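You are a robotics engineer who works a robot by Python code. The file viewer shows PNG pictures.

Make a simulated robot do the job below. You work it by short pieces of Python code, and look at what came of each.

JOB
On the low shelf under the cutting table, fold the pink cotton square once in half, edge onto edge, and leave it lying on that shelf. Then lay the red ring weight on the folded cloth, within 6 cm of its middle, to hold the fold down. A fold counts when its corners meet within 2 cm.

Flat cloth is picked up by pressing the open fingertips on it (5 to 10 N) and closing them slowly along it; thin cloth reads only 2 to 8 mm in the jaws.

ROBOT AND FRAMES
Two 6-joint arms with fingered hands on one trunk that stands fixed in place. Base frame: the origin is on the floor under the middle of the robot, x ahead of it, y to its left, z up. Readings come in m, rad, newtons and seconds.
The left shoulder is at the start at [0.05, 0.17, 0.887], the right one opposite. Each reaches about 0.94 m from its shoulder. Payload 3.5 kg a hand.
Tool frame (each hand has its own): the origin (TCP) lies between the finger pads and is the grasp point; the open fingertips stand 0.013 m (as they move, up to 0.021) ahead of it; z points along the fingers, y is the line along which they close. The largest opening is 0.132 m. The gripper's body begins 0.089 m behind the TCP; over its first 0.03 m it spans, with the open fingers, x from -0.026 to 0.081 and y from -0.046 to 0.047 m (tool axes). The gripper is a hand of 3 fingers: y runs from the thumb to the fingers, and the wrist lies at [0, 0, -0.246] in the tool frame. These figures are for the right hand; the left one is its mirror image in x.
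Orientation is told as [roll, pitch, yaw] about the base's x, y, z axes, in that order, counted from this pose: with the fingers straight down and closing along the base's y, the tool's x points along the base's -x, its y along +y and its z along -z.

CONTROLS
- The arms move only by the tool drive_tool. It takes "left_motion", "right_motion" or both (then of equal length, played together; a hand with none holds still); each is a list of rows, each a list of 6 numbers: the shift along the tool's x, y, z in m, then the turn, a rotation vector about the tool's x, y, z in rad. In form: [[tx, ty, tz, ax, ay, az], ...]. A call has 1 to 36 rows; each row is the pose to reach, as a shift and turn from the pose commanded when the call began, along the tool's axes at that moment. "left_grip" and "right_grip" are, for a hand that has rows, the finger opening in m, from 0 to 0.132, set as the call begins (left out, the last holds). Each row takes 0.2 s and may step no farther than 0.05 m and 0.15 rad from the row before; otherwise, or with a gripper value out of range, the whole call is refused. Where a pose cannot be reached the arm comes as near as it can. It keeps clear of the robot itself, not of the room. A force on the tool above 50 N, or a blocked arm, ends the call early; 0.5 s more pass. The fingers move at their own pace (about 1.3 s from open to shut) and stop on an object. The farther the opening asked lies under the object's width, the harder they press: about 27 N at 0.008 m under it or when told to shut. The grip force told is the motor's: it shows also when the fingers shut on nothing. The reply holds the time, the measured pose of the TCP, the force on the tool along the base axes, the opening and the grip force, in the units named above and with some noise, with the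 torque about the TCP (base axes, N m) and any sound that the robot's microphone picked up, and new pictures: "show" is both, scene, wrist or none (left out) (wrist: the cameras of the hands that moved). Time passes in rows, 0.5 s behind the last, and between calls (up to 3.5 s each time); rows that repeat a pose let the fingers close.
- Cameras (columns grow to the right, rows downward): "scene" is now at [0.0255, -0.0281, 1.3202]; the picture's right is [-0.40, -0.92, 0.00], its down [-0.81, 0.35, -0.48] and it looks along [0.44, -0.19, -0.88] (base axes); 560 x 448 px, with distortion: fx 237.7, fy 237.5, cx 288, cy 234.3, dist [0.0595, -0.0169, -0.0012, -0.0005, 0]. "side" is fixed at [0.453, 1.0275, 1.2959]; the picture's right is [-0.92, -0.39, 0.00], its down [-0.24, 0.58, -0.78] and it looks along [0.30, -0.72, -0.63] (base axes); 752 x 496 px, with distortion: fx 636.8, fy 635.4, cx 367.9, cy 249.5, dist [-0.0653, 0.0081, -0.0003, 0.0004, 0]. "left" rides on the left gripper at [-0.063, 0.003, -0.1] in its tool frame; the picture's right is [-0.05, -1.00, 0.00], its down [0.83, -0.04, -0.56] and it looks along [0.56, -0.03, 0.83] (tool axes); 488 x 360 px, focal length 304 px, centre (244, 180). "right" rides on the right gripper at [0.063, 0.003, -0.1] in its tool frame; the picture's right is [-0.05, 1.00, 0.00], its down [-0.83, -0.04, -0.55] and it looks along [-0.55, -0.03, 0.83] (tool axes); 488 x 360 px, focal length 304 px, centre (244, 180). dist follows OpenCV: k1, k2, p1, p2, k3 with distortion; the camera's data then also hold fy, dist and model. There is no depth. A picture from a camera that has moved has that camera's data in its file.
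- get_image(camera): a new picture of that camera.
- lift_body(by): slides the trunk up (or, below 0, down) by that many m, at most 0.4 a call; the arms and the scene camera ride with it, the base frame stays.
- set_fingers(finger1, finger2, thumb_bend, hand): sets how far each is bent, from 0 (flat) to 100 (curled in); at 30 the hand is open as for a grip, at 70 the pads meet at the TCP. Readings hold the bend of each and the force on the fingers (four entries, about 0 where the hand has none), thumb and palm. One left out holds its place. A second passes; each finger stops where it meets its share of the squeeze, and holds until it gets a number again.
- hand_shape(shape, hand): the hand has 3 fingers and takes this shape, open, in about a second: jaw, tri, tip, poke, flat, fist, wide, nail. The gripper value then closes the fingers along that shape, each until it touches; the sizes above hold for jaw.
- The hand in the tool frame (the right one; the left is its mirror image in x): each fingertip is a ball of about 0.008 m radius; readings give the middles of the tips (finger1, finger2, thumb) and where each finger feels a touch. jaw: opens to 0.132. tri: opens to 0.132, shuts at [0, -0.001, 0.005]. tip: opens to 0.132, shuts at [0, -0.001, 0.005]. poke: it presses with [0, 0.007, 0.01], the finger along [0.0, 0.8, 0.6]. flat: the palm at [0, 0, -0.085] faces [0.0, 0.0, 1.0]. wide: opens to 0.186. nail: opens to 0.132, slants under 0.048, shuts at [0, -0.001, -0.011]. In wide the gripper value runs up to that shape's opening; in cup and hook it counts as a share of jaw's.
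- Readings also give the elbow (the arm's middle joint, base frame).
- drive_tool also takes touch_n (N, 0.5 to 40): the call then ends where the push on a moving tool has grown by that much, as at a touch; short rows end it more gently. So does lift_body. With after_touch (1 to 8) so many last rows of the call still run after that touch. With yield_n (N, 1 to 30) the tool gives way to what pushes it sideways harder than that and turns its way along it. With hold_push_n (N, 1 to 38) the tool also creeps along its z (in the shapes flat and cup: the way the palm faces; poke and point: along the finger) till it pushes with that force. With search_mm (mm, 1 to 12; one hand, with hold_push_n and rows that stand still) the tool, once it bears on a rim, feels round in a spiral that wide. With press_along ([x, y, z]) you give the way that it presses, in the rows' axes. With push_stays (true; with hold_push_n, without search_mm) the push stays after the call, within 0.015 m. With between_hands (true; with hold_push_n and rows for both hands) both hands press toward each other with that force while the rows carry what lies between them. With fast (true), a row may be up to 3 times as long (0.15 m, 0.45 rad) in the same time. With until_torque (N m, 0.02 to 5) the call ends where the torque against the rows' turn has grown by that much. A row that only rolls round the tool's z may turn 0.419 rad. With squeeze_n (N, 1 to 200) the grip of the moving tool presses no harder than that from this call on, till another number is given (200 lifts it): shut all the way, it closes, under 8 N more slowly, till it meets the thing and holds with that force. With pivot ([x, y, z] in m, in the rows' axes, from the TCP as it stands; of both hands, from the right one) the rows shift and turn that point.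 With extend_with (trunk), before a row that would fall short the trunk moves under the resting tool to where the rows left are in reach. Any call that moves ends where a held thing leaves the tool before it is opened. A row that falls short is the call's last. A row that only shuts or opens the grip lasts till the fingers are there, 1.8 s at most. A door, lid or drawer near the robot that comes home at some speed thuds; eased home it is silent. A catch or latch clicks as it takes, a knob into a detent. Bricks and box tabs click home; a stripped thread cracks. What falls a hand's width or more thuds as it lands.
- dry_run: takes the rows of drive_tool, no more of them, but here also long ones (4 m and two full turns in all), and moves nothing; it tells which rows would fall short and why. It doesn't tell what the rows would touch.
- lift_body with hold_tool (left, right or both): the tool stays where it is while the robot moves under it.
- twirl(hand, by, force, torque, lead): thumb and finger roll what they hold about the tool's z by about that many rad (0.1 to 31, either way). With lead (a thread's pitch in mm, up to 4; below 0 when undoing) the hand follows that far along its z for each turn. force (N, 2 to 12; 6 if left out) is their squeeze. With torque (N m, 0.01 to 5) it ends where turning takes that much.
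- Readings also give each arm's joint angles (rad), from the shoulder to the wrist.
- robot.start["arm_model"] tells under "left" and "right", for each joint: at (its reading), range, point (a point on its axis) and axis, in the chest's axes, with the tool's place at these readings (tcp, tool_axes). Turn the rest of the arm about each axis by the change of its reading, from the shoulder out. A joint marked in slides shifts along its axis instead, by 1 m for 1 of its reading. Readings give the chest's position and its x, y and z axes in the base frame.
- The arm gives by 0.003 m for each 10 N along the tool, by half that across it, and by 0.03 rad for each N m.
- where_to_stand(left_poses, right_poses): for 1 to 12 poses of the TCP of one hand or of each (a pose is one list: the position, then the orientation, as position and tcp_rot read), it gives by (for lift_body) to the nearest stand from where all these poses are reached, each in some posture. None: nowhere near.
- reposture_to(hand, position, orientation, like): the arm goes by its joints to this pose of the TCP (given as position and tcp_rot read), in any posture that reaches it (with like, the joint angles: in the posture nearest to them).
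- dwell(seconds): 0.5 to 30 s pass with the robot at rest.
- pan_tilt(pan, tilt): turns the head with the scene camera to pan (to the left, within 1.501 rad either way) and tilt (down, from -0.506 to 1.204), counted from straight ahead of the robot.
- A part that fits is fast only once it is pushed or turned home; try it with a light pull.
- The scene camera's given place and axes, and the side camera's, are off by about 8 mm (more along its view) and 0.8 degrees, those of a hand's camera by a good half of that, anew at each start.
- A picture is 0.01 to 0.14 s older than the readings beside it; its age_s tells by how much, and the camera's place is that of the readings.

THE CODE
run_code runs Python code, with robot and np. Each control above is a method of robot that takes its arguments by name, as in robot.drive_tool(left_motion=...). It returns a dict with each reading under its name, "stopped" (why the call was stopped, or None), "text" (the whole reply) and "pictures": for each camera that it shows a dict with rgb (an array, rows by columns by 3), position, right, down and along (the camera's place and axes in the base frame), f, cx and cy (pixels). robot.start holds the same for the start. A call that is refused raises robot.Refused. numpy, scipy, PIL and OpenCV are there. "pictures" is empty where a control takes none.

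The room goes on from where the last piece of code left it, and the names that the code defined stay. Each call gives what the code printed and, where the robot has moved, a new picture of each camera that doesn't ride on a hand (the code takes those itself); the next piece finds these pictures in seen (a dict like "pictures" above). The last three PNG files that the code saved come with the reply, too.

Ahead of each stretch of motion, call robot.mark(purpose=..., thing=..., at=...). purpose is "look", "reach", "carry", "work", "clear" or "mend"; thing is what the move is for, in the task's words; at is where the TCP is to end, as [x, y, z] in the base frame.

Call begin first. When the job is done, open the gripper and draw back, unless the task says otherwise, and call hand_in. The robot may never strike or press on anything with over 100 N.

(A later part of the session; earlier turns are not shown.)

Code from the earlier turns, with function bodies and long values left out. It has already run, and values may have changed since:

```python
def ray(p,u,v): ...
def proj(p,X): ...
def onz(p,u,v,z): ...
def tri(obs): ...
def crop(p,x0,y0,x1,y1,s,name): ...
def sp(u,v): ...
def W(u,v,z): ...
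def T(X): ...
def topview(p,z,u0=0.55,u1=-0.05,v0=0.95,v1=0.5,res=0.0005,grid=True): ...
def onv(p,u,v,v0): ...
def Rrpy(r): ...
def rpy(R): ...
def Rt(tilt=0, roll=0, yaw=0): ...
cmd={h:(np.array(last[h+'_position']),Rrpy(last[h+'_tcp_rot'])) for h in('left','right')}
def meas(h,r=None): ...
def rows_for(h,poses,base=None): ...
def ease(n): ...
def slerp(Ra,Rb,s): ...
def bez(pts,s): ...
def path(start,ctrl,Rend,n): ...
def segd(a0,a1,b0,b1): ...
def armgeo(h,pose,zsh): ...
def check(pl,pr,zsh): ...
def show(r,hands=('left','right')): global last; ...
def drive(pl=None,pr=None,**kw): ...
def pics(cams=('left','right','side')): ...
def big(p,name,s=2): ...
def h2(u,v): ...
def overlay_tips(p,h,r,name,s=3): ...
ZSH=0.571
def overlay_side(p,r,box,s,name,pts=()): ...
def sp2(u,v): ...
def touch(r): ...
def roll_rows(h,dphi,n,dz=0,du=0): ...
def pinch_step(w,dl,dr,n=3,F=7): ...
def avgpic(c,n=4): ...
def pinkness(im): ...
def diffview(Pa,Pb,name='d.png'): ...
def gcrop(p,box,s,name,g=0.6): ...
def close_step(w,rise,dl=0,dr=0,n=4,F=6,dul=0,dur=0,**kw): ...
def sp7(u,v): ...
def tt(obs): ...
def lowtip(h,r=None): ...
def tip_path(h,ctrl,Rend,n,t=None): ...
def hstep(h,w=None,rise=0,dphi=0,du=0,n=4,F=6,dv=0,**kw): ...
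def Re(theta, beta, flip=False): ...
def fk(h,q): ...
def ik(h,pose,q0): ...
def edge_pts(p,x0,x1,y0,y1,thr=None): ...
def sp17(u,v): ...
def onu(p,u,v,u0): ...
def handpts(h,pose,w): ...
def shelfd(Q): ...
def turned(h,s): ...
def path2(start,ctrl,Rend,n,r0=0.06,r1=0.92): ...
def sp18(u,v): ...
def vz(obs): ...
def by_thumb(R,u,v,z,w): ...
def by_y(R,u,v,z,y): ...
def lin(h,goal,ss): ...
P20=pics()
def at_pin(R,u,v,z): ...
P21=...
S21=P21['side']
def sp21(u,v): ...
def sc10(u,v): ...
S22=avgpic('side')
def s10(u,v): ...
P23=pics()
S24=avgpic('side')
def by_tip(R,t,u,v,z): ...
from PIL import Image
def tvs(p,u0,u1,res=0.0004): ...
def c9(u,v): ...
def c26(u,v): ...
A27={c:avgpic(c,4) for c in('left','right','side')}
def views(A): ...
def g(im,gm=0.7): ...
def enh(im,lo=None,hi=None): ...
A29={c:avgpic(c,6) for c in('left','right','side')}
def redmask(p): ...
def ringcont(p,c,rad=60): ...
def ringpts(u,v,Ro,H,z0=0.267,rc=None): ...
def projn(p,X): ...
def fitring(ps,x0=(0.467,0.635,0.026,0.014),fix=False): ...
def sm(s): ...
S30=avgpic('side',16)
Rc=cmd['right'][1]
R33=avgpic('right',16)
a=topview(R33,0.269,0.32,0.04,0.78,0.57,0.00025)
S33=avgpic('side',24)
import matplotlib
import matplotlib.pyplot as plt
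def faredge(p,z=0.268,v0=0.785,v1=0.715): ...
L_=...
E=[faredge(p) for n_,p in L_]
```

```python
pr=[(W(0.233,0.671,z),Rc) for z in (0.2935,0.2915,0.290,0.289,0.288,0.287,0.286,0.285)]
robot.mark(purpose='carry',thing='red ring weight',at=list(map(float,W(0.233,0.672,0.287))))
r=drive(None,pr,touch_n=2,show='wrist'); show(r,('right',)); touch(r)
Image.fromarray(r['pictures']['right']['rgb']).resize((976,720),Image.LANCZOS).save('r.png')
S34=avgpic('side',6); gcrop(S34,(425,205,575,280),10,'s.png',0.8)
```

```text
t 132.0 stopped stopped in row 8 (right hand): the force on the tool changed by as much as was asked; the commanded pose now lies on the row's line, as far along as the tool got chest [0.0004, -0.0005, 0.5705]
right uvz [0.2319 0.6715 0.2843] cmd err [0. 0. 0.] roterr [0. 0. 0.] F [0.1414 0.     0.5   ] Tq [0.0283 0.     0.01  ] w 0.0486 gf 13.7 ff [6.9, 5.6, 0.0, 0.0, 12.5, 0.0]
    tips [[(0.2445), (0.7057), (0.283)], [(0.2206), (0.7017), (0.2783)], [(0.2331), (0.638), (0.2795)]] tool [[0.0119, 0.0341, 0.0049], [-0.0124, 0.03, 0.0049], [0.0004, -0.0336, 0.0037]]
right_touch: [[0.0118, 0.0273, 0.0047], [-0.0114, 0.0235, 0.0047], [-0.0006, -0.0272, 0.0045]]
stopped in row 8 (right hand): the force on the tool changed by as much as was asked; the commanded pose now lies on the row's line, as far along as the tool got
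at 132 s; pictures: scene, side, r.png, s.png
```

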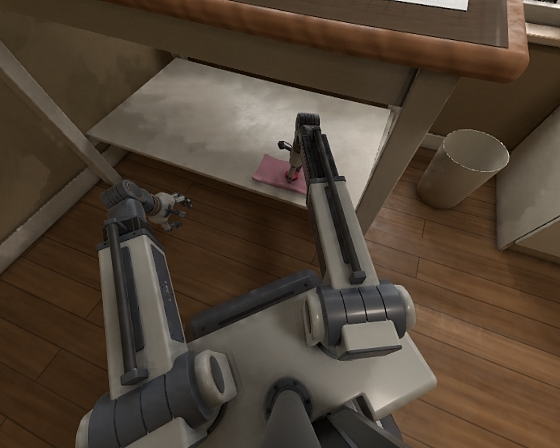

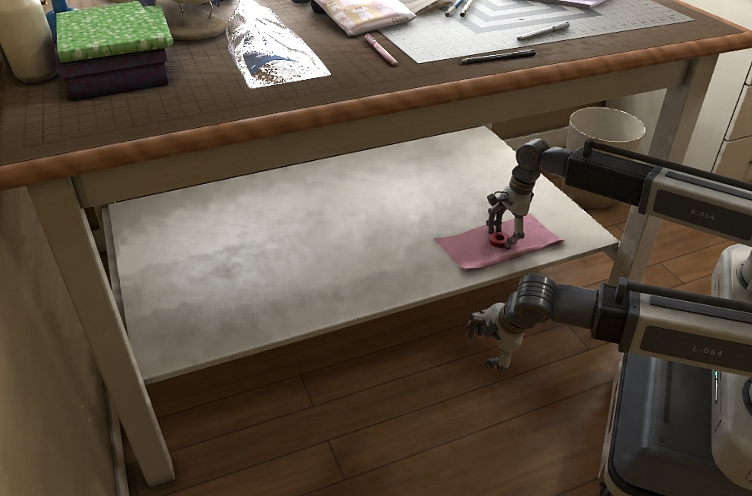

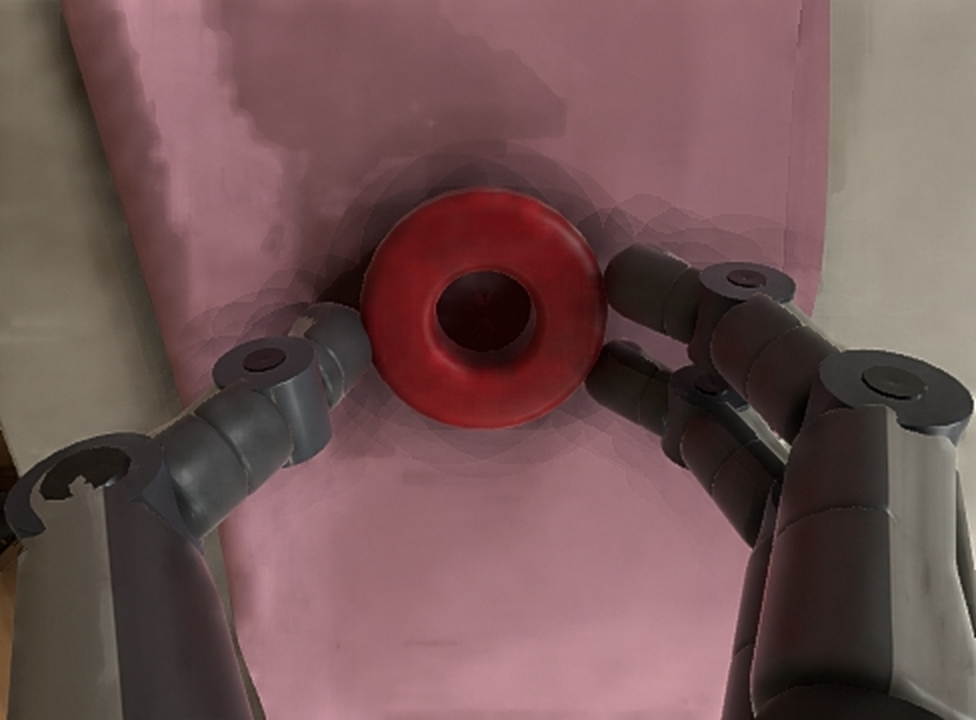

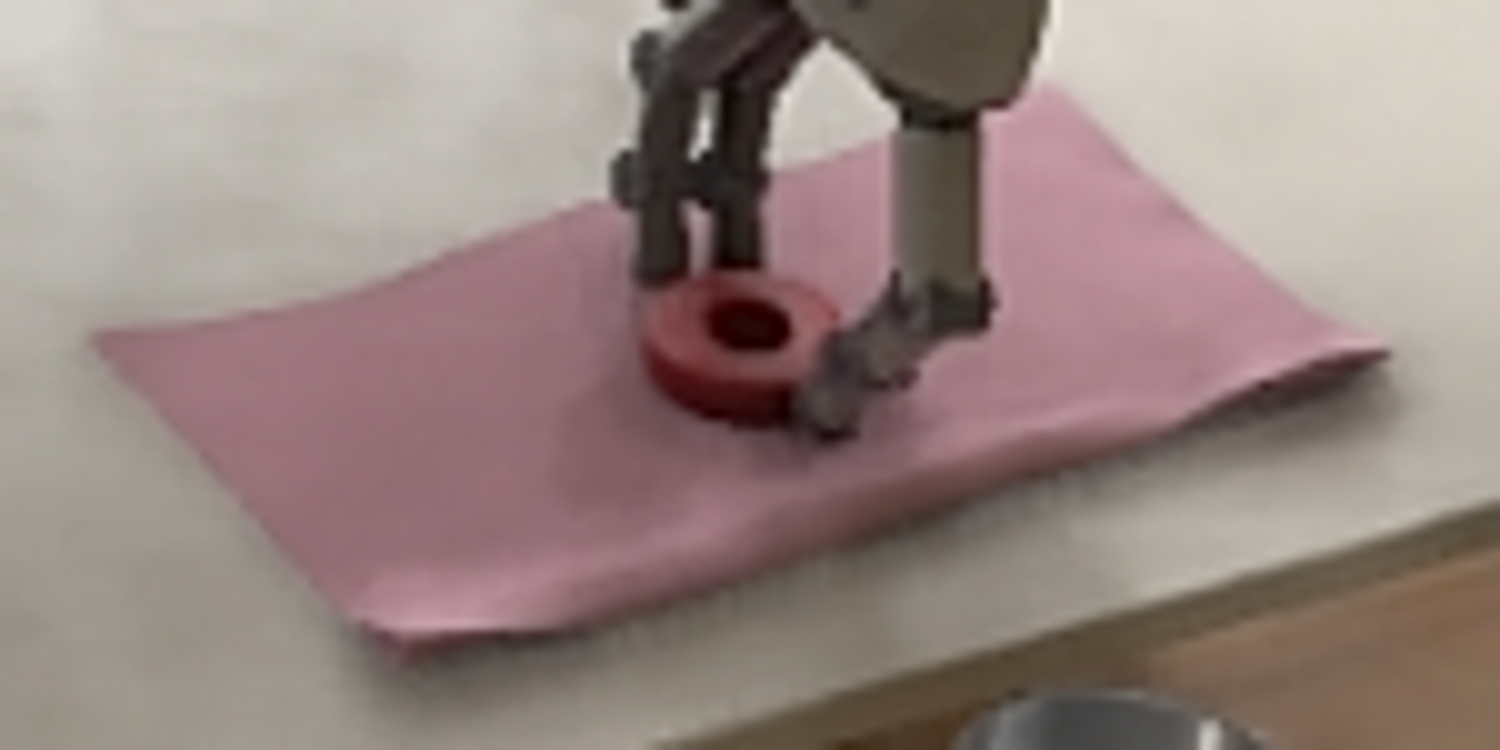

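```python
p0=T(cmd['right'][0]); Rc=cmd['right'][1]
up=[(W(p0[0],p0[1],p0[2]+dz),Rc) for dz in (0.0003,0.001,0.003,0.008,0.016)]
ctrl=[up[-1][0],W(p0[0],p0[1],0.330),W(p0[0]+0.008,0.64,0.334),W(0.27,0.49,0.332)]
back=[(bez(ctrl,s),Rc) for s in (0.14,0.29,0.43,0.56,0.68,0.78,0.86,0.92,0.965,0.99,1.0)]
pr=up+back; prev=cmd['right']
for b in pr:
    print(T(b[0]),'%.3f'%np.linalg.norm(b[0]-prev[0]),check(cmd['left'],b,ZSH)[40:]); prev=b
d=robot.dry_run(right_motion=rows_for('right',pr)); print(d['text'])
if 'every row is in reach' in d['text']:
    robot.mark(purpose='clear',thing='red ring weight',at=list(map(float,pr[-1][0])))
    r=drive(None,pr,right_grip=0.066,show='wrist'); show(r,('right',)); touch(r)
    Image.fromarray(r['pictures']['right']['rgb']).resize((976,720),Image.LANCZOS).save('r.png')
    S35=avgpic('side',12); gcrop(S35,(425,205,575,280),10,'s.png',0.8)
    C35=avgpic('scene',8); gcrop(C35,(240,140,350,210),12,'c.png',0.8)
```

```text
[0.2319 0.6715 0.2846] 0.000 ht L=0.576 apron=0.093 leg=0.115 | arms 0.340
[0.2319 0.6715 0.2853] 0.001 ht L=0.576 apron=0.092 leg=0.115 | arms 0.340
[0.2319 0.6715 0.2873] 0.002 ht L=0.576 apron=0.091 leg=0.115 | arms 0.340
[0.2319 0.6715 0.2923] 0.005 ht L=0.576 apron=0.088 leg=0.115 | arms 0.340
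[0.2319 0.6715 0.3003] 0.008 ht L=0.575 apron=0.083 leg=0.115 | arms 0.340
[0.2324 0.6694 0.3113] 0.011 ht L=0.573 apron=0.076 leg=0.116 | arms 0.340
[0.2343 0.6614 0.3201] 0.012 ht L=0.567 apron=0.070 leg=0.119 | arms 0.340
[0.2375 0.6471 0.3259] 0.016 ht L=0.556 apron=0.067 leg=0.124 | arms 0.340
[0.2419 0.6266 0.3295] 0.021 ht L=0.540 apron=0.064 leg=0.132 | arms 0.340
[0.2475 0.6004 0.3314] 0.027 ht L=0.521 apron=0.062 leg=0.142 | arms 0.340
[0.2532 0.5727 0.3322] 0.028 ht L=0.502 apron=0.062 leg=0.154 | arms 0.340
[0.2586 0.5463 0.3324] 0.027 ht L=0.484 apron=0.067 leg=0.165 | arms 0.331
[0.2632 0.5238 0.3324] 0.023 ht L=0.469 apron=0.078 leg=0.175 | arms 0.312
[0.2669 0.5053 0.3322] 0.019 ht L=0.458 apron=0.089 leg=0.184 | arms 0.298
[0.2691 0.4945 0.3321] 0.011 ht L=0.451 apron=0.096 leg=0.189 | arms 0.289
[0.27  0.49  0.332] 0.005 ht L=0.448 apron=0.099 leg=0.192 | arms 0.286
every row is in reach
right fingertips at the last pose, as now bent (base frame): [[0.57, -0.171, 0.331], [0.552, -0.185, 0.326], [0.515, -0.132, 0.327]]
t 136.2 stopped None chest [0.0004, -0.0004, 0.5705]
right uvz [0.2701 0.4888 0.3324] cmd err [ 0.0001 -0.0012  0.0004] roterr [-0.002   0.      0.0016] F [-0.2121 -0.3536 -0.2   ] Tq [ 0.0141  0.     -0.02  ] w 0.0661 gf 0.0 ff [0.1, 0.1, 0.0, 0.0, 0.0, 0.0]
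    tips [[(0.2823), (0.53), (0.3302)], [(0.259), (0.5296), (0.3269)], [(0.2706), (0.4465), (0.3263)]] tool [[0.0113, 0.0411, 0.0061], [-0.0122, 0.0406, 0.0049], [-0.0004, -0.0425, 0.0044]]
at 136 s; pictures: scene, side, r.png, s.png, c.png
```

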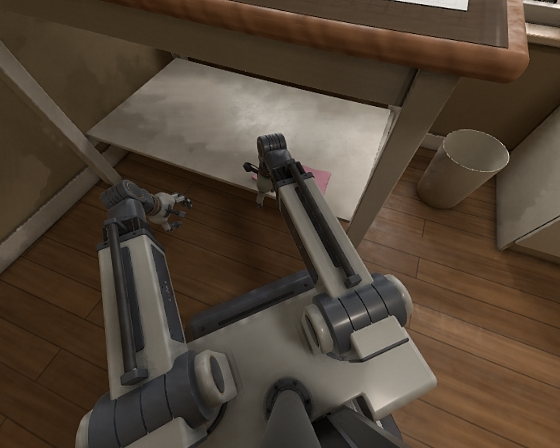

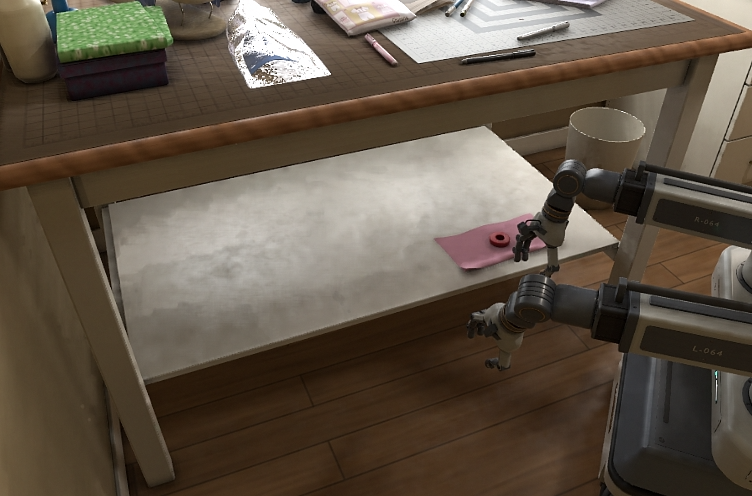

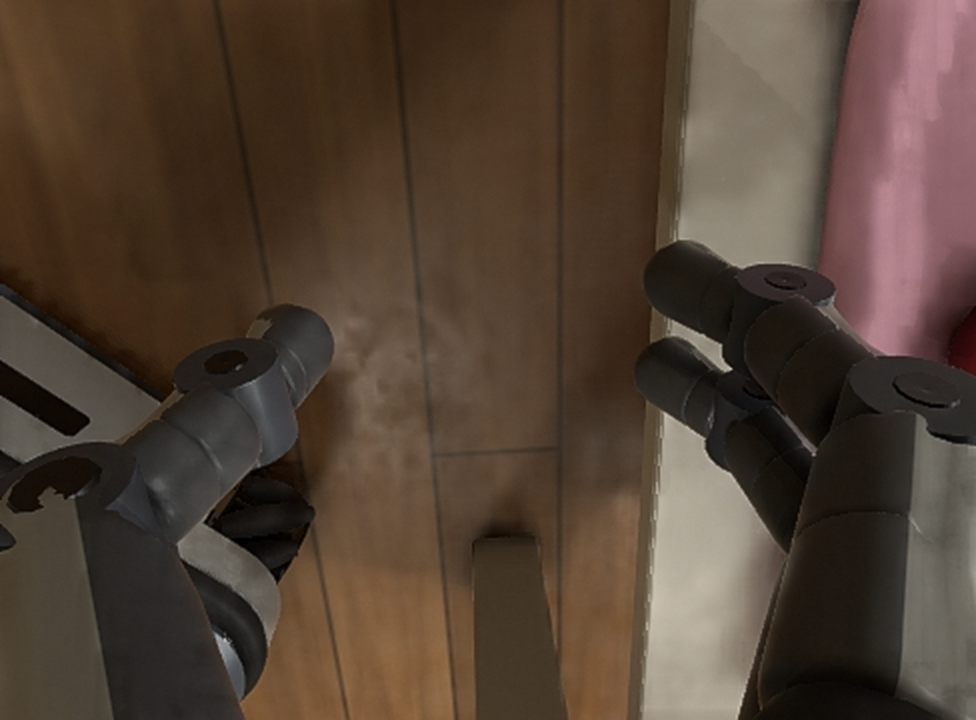

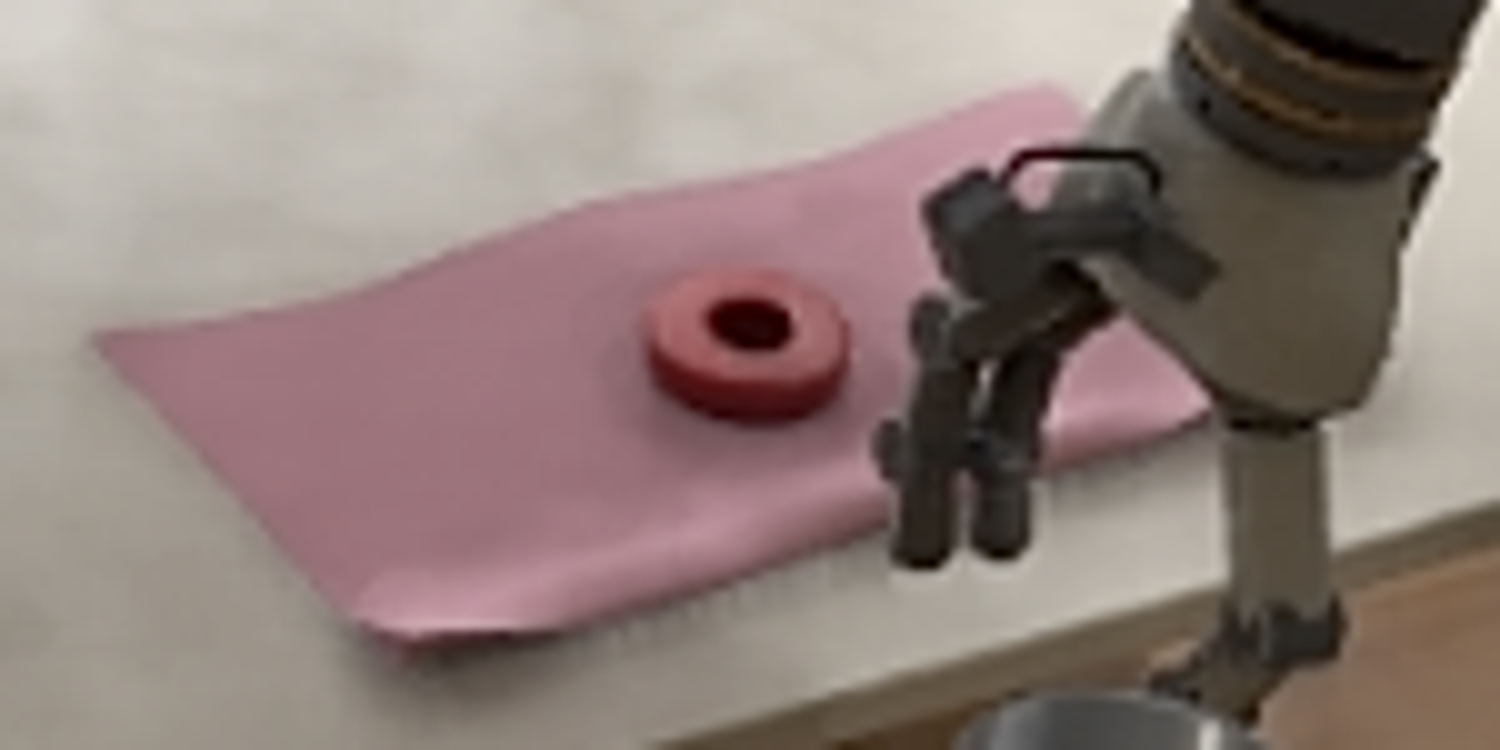

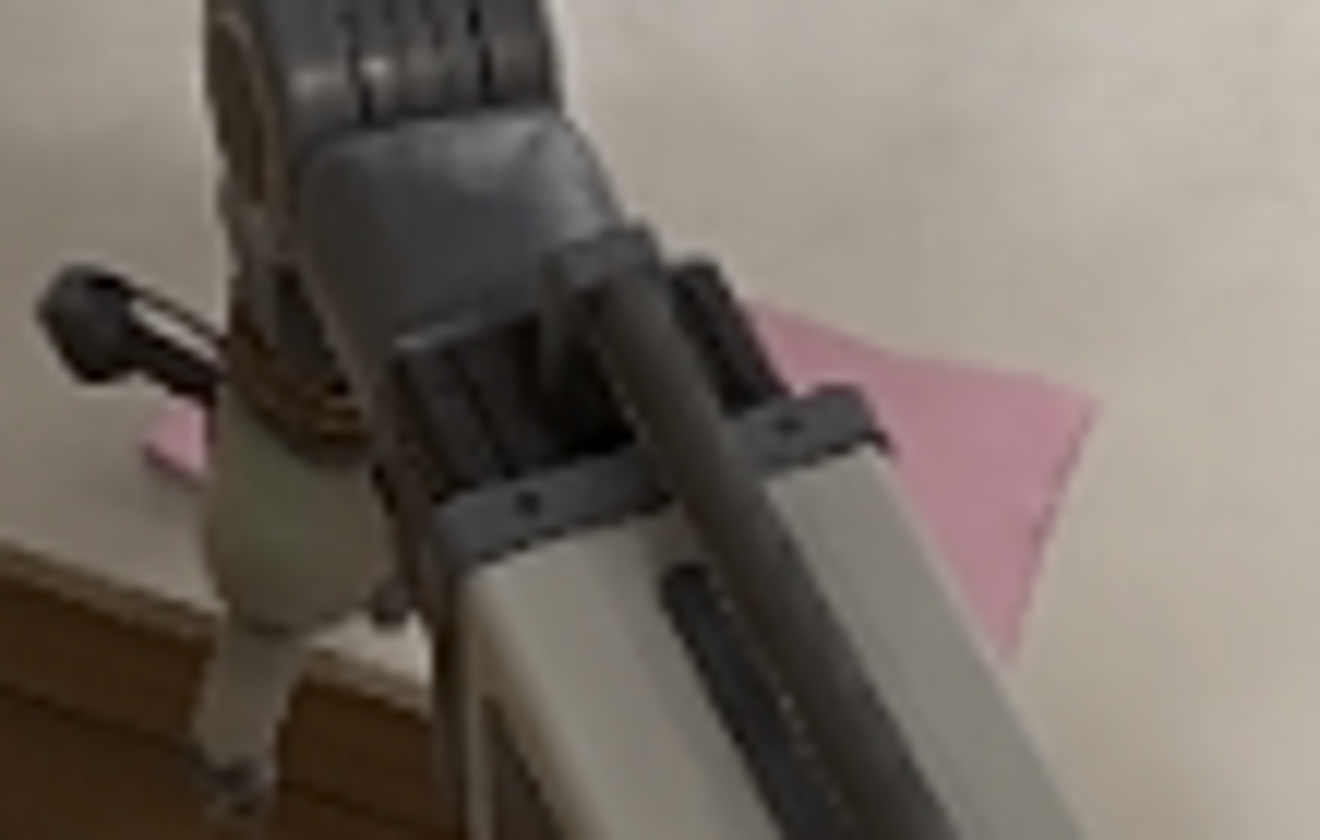

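```python
ring=T(onz(S35,*s10(750,322),0.284))
cs=[T(onz(S35,*s10(*q),z)) for q,z in [((92,335),0.269),((1050,82),0.269)]]+[T(onz(S30,*s10(*q),z)) for q,z in [((405,650),0.275),((1390,352),0.280)]]
mid=np.mean(cs,0); print('ring',ring,'corners',cs,'middle',mid,'off',np.linalg.norm((ring-mid)[:2]))
e0,e1=faredge(S33),faredge(S35); print('edge change mm',np.round((e1[:,1]-e0[:,1])*1000,1))
s0=robot.start['pictures']['side']['rgb']
Image.fromarray(np.vstack([g(s0,0.8),g(S35['rgb'],0.8)])).save('a.png')
```

```text
ring [0.2326 0.6734 0.284 ] corners [array([0.3842, 0.7506, 0.269 ]), array([0.085, 0.752, 0.269]), array([0.3743, 0.6012, 0.275 ]), array([0.0808, 0.6029, 0.28  ])] middle [0.2311 0.6767 0.2733] off 0.003583179193736308
edge change mm [ nan  0.1  nan  0.1  0.   0.2  0.  -0.1  0.3  0.1  0.   0.1 -0.1  0.1
  0.1 -0.1  0.   2.3  nan  nan  nan  nan  nan  nan  0.5  1.4  nan  nan
  nan  nan  nan  nan]
at 136 s; pictures: a.png
```

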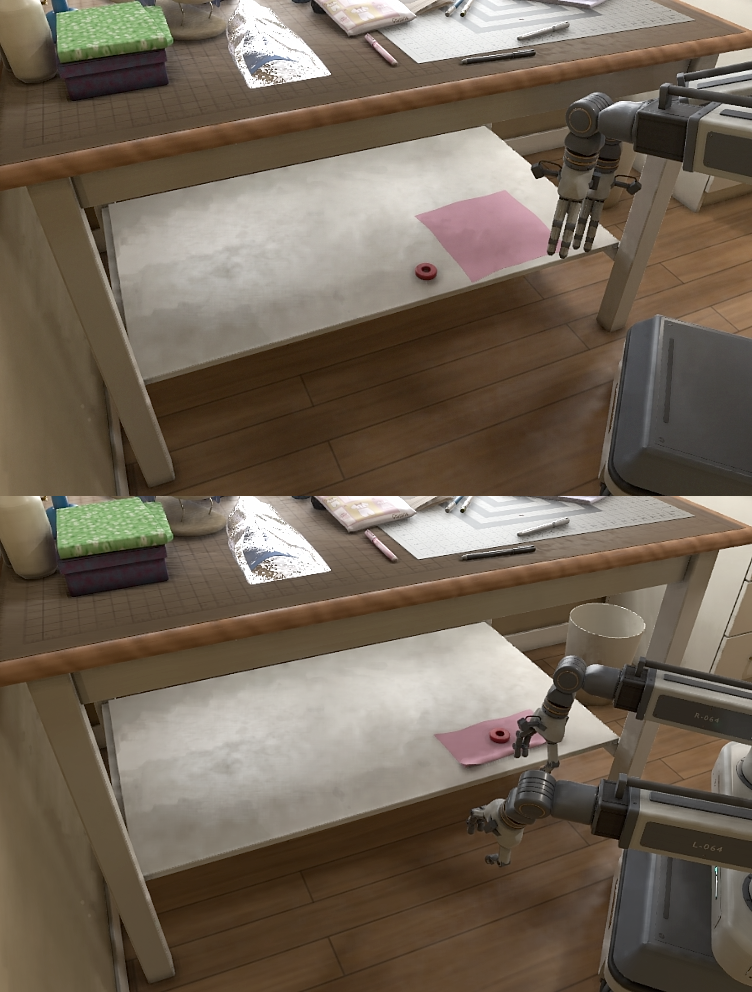

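Request:
hand_in()

```text
Handed in.
```

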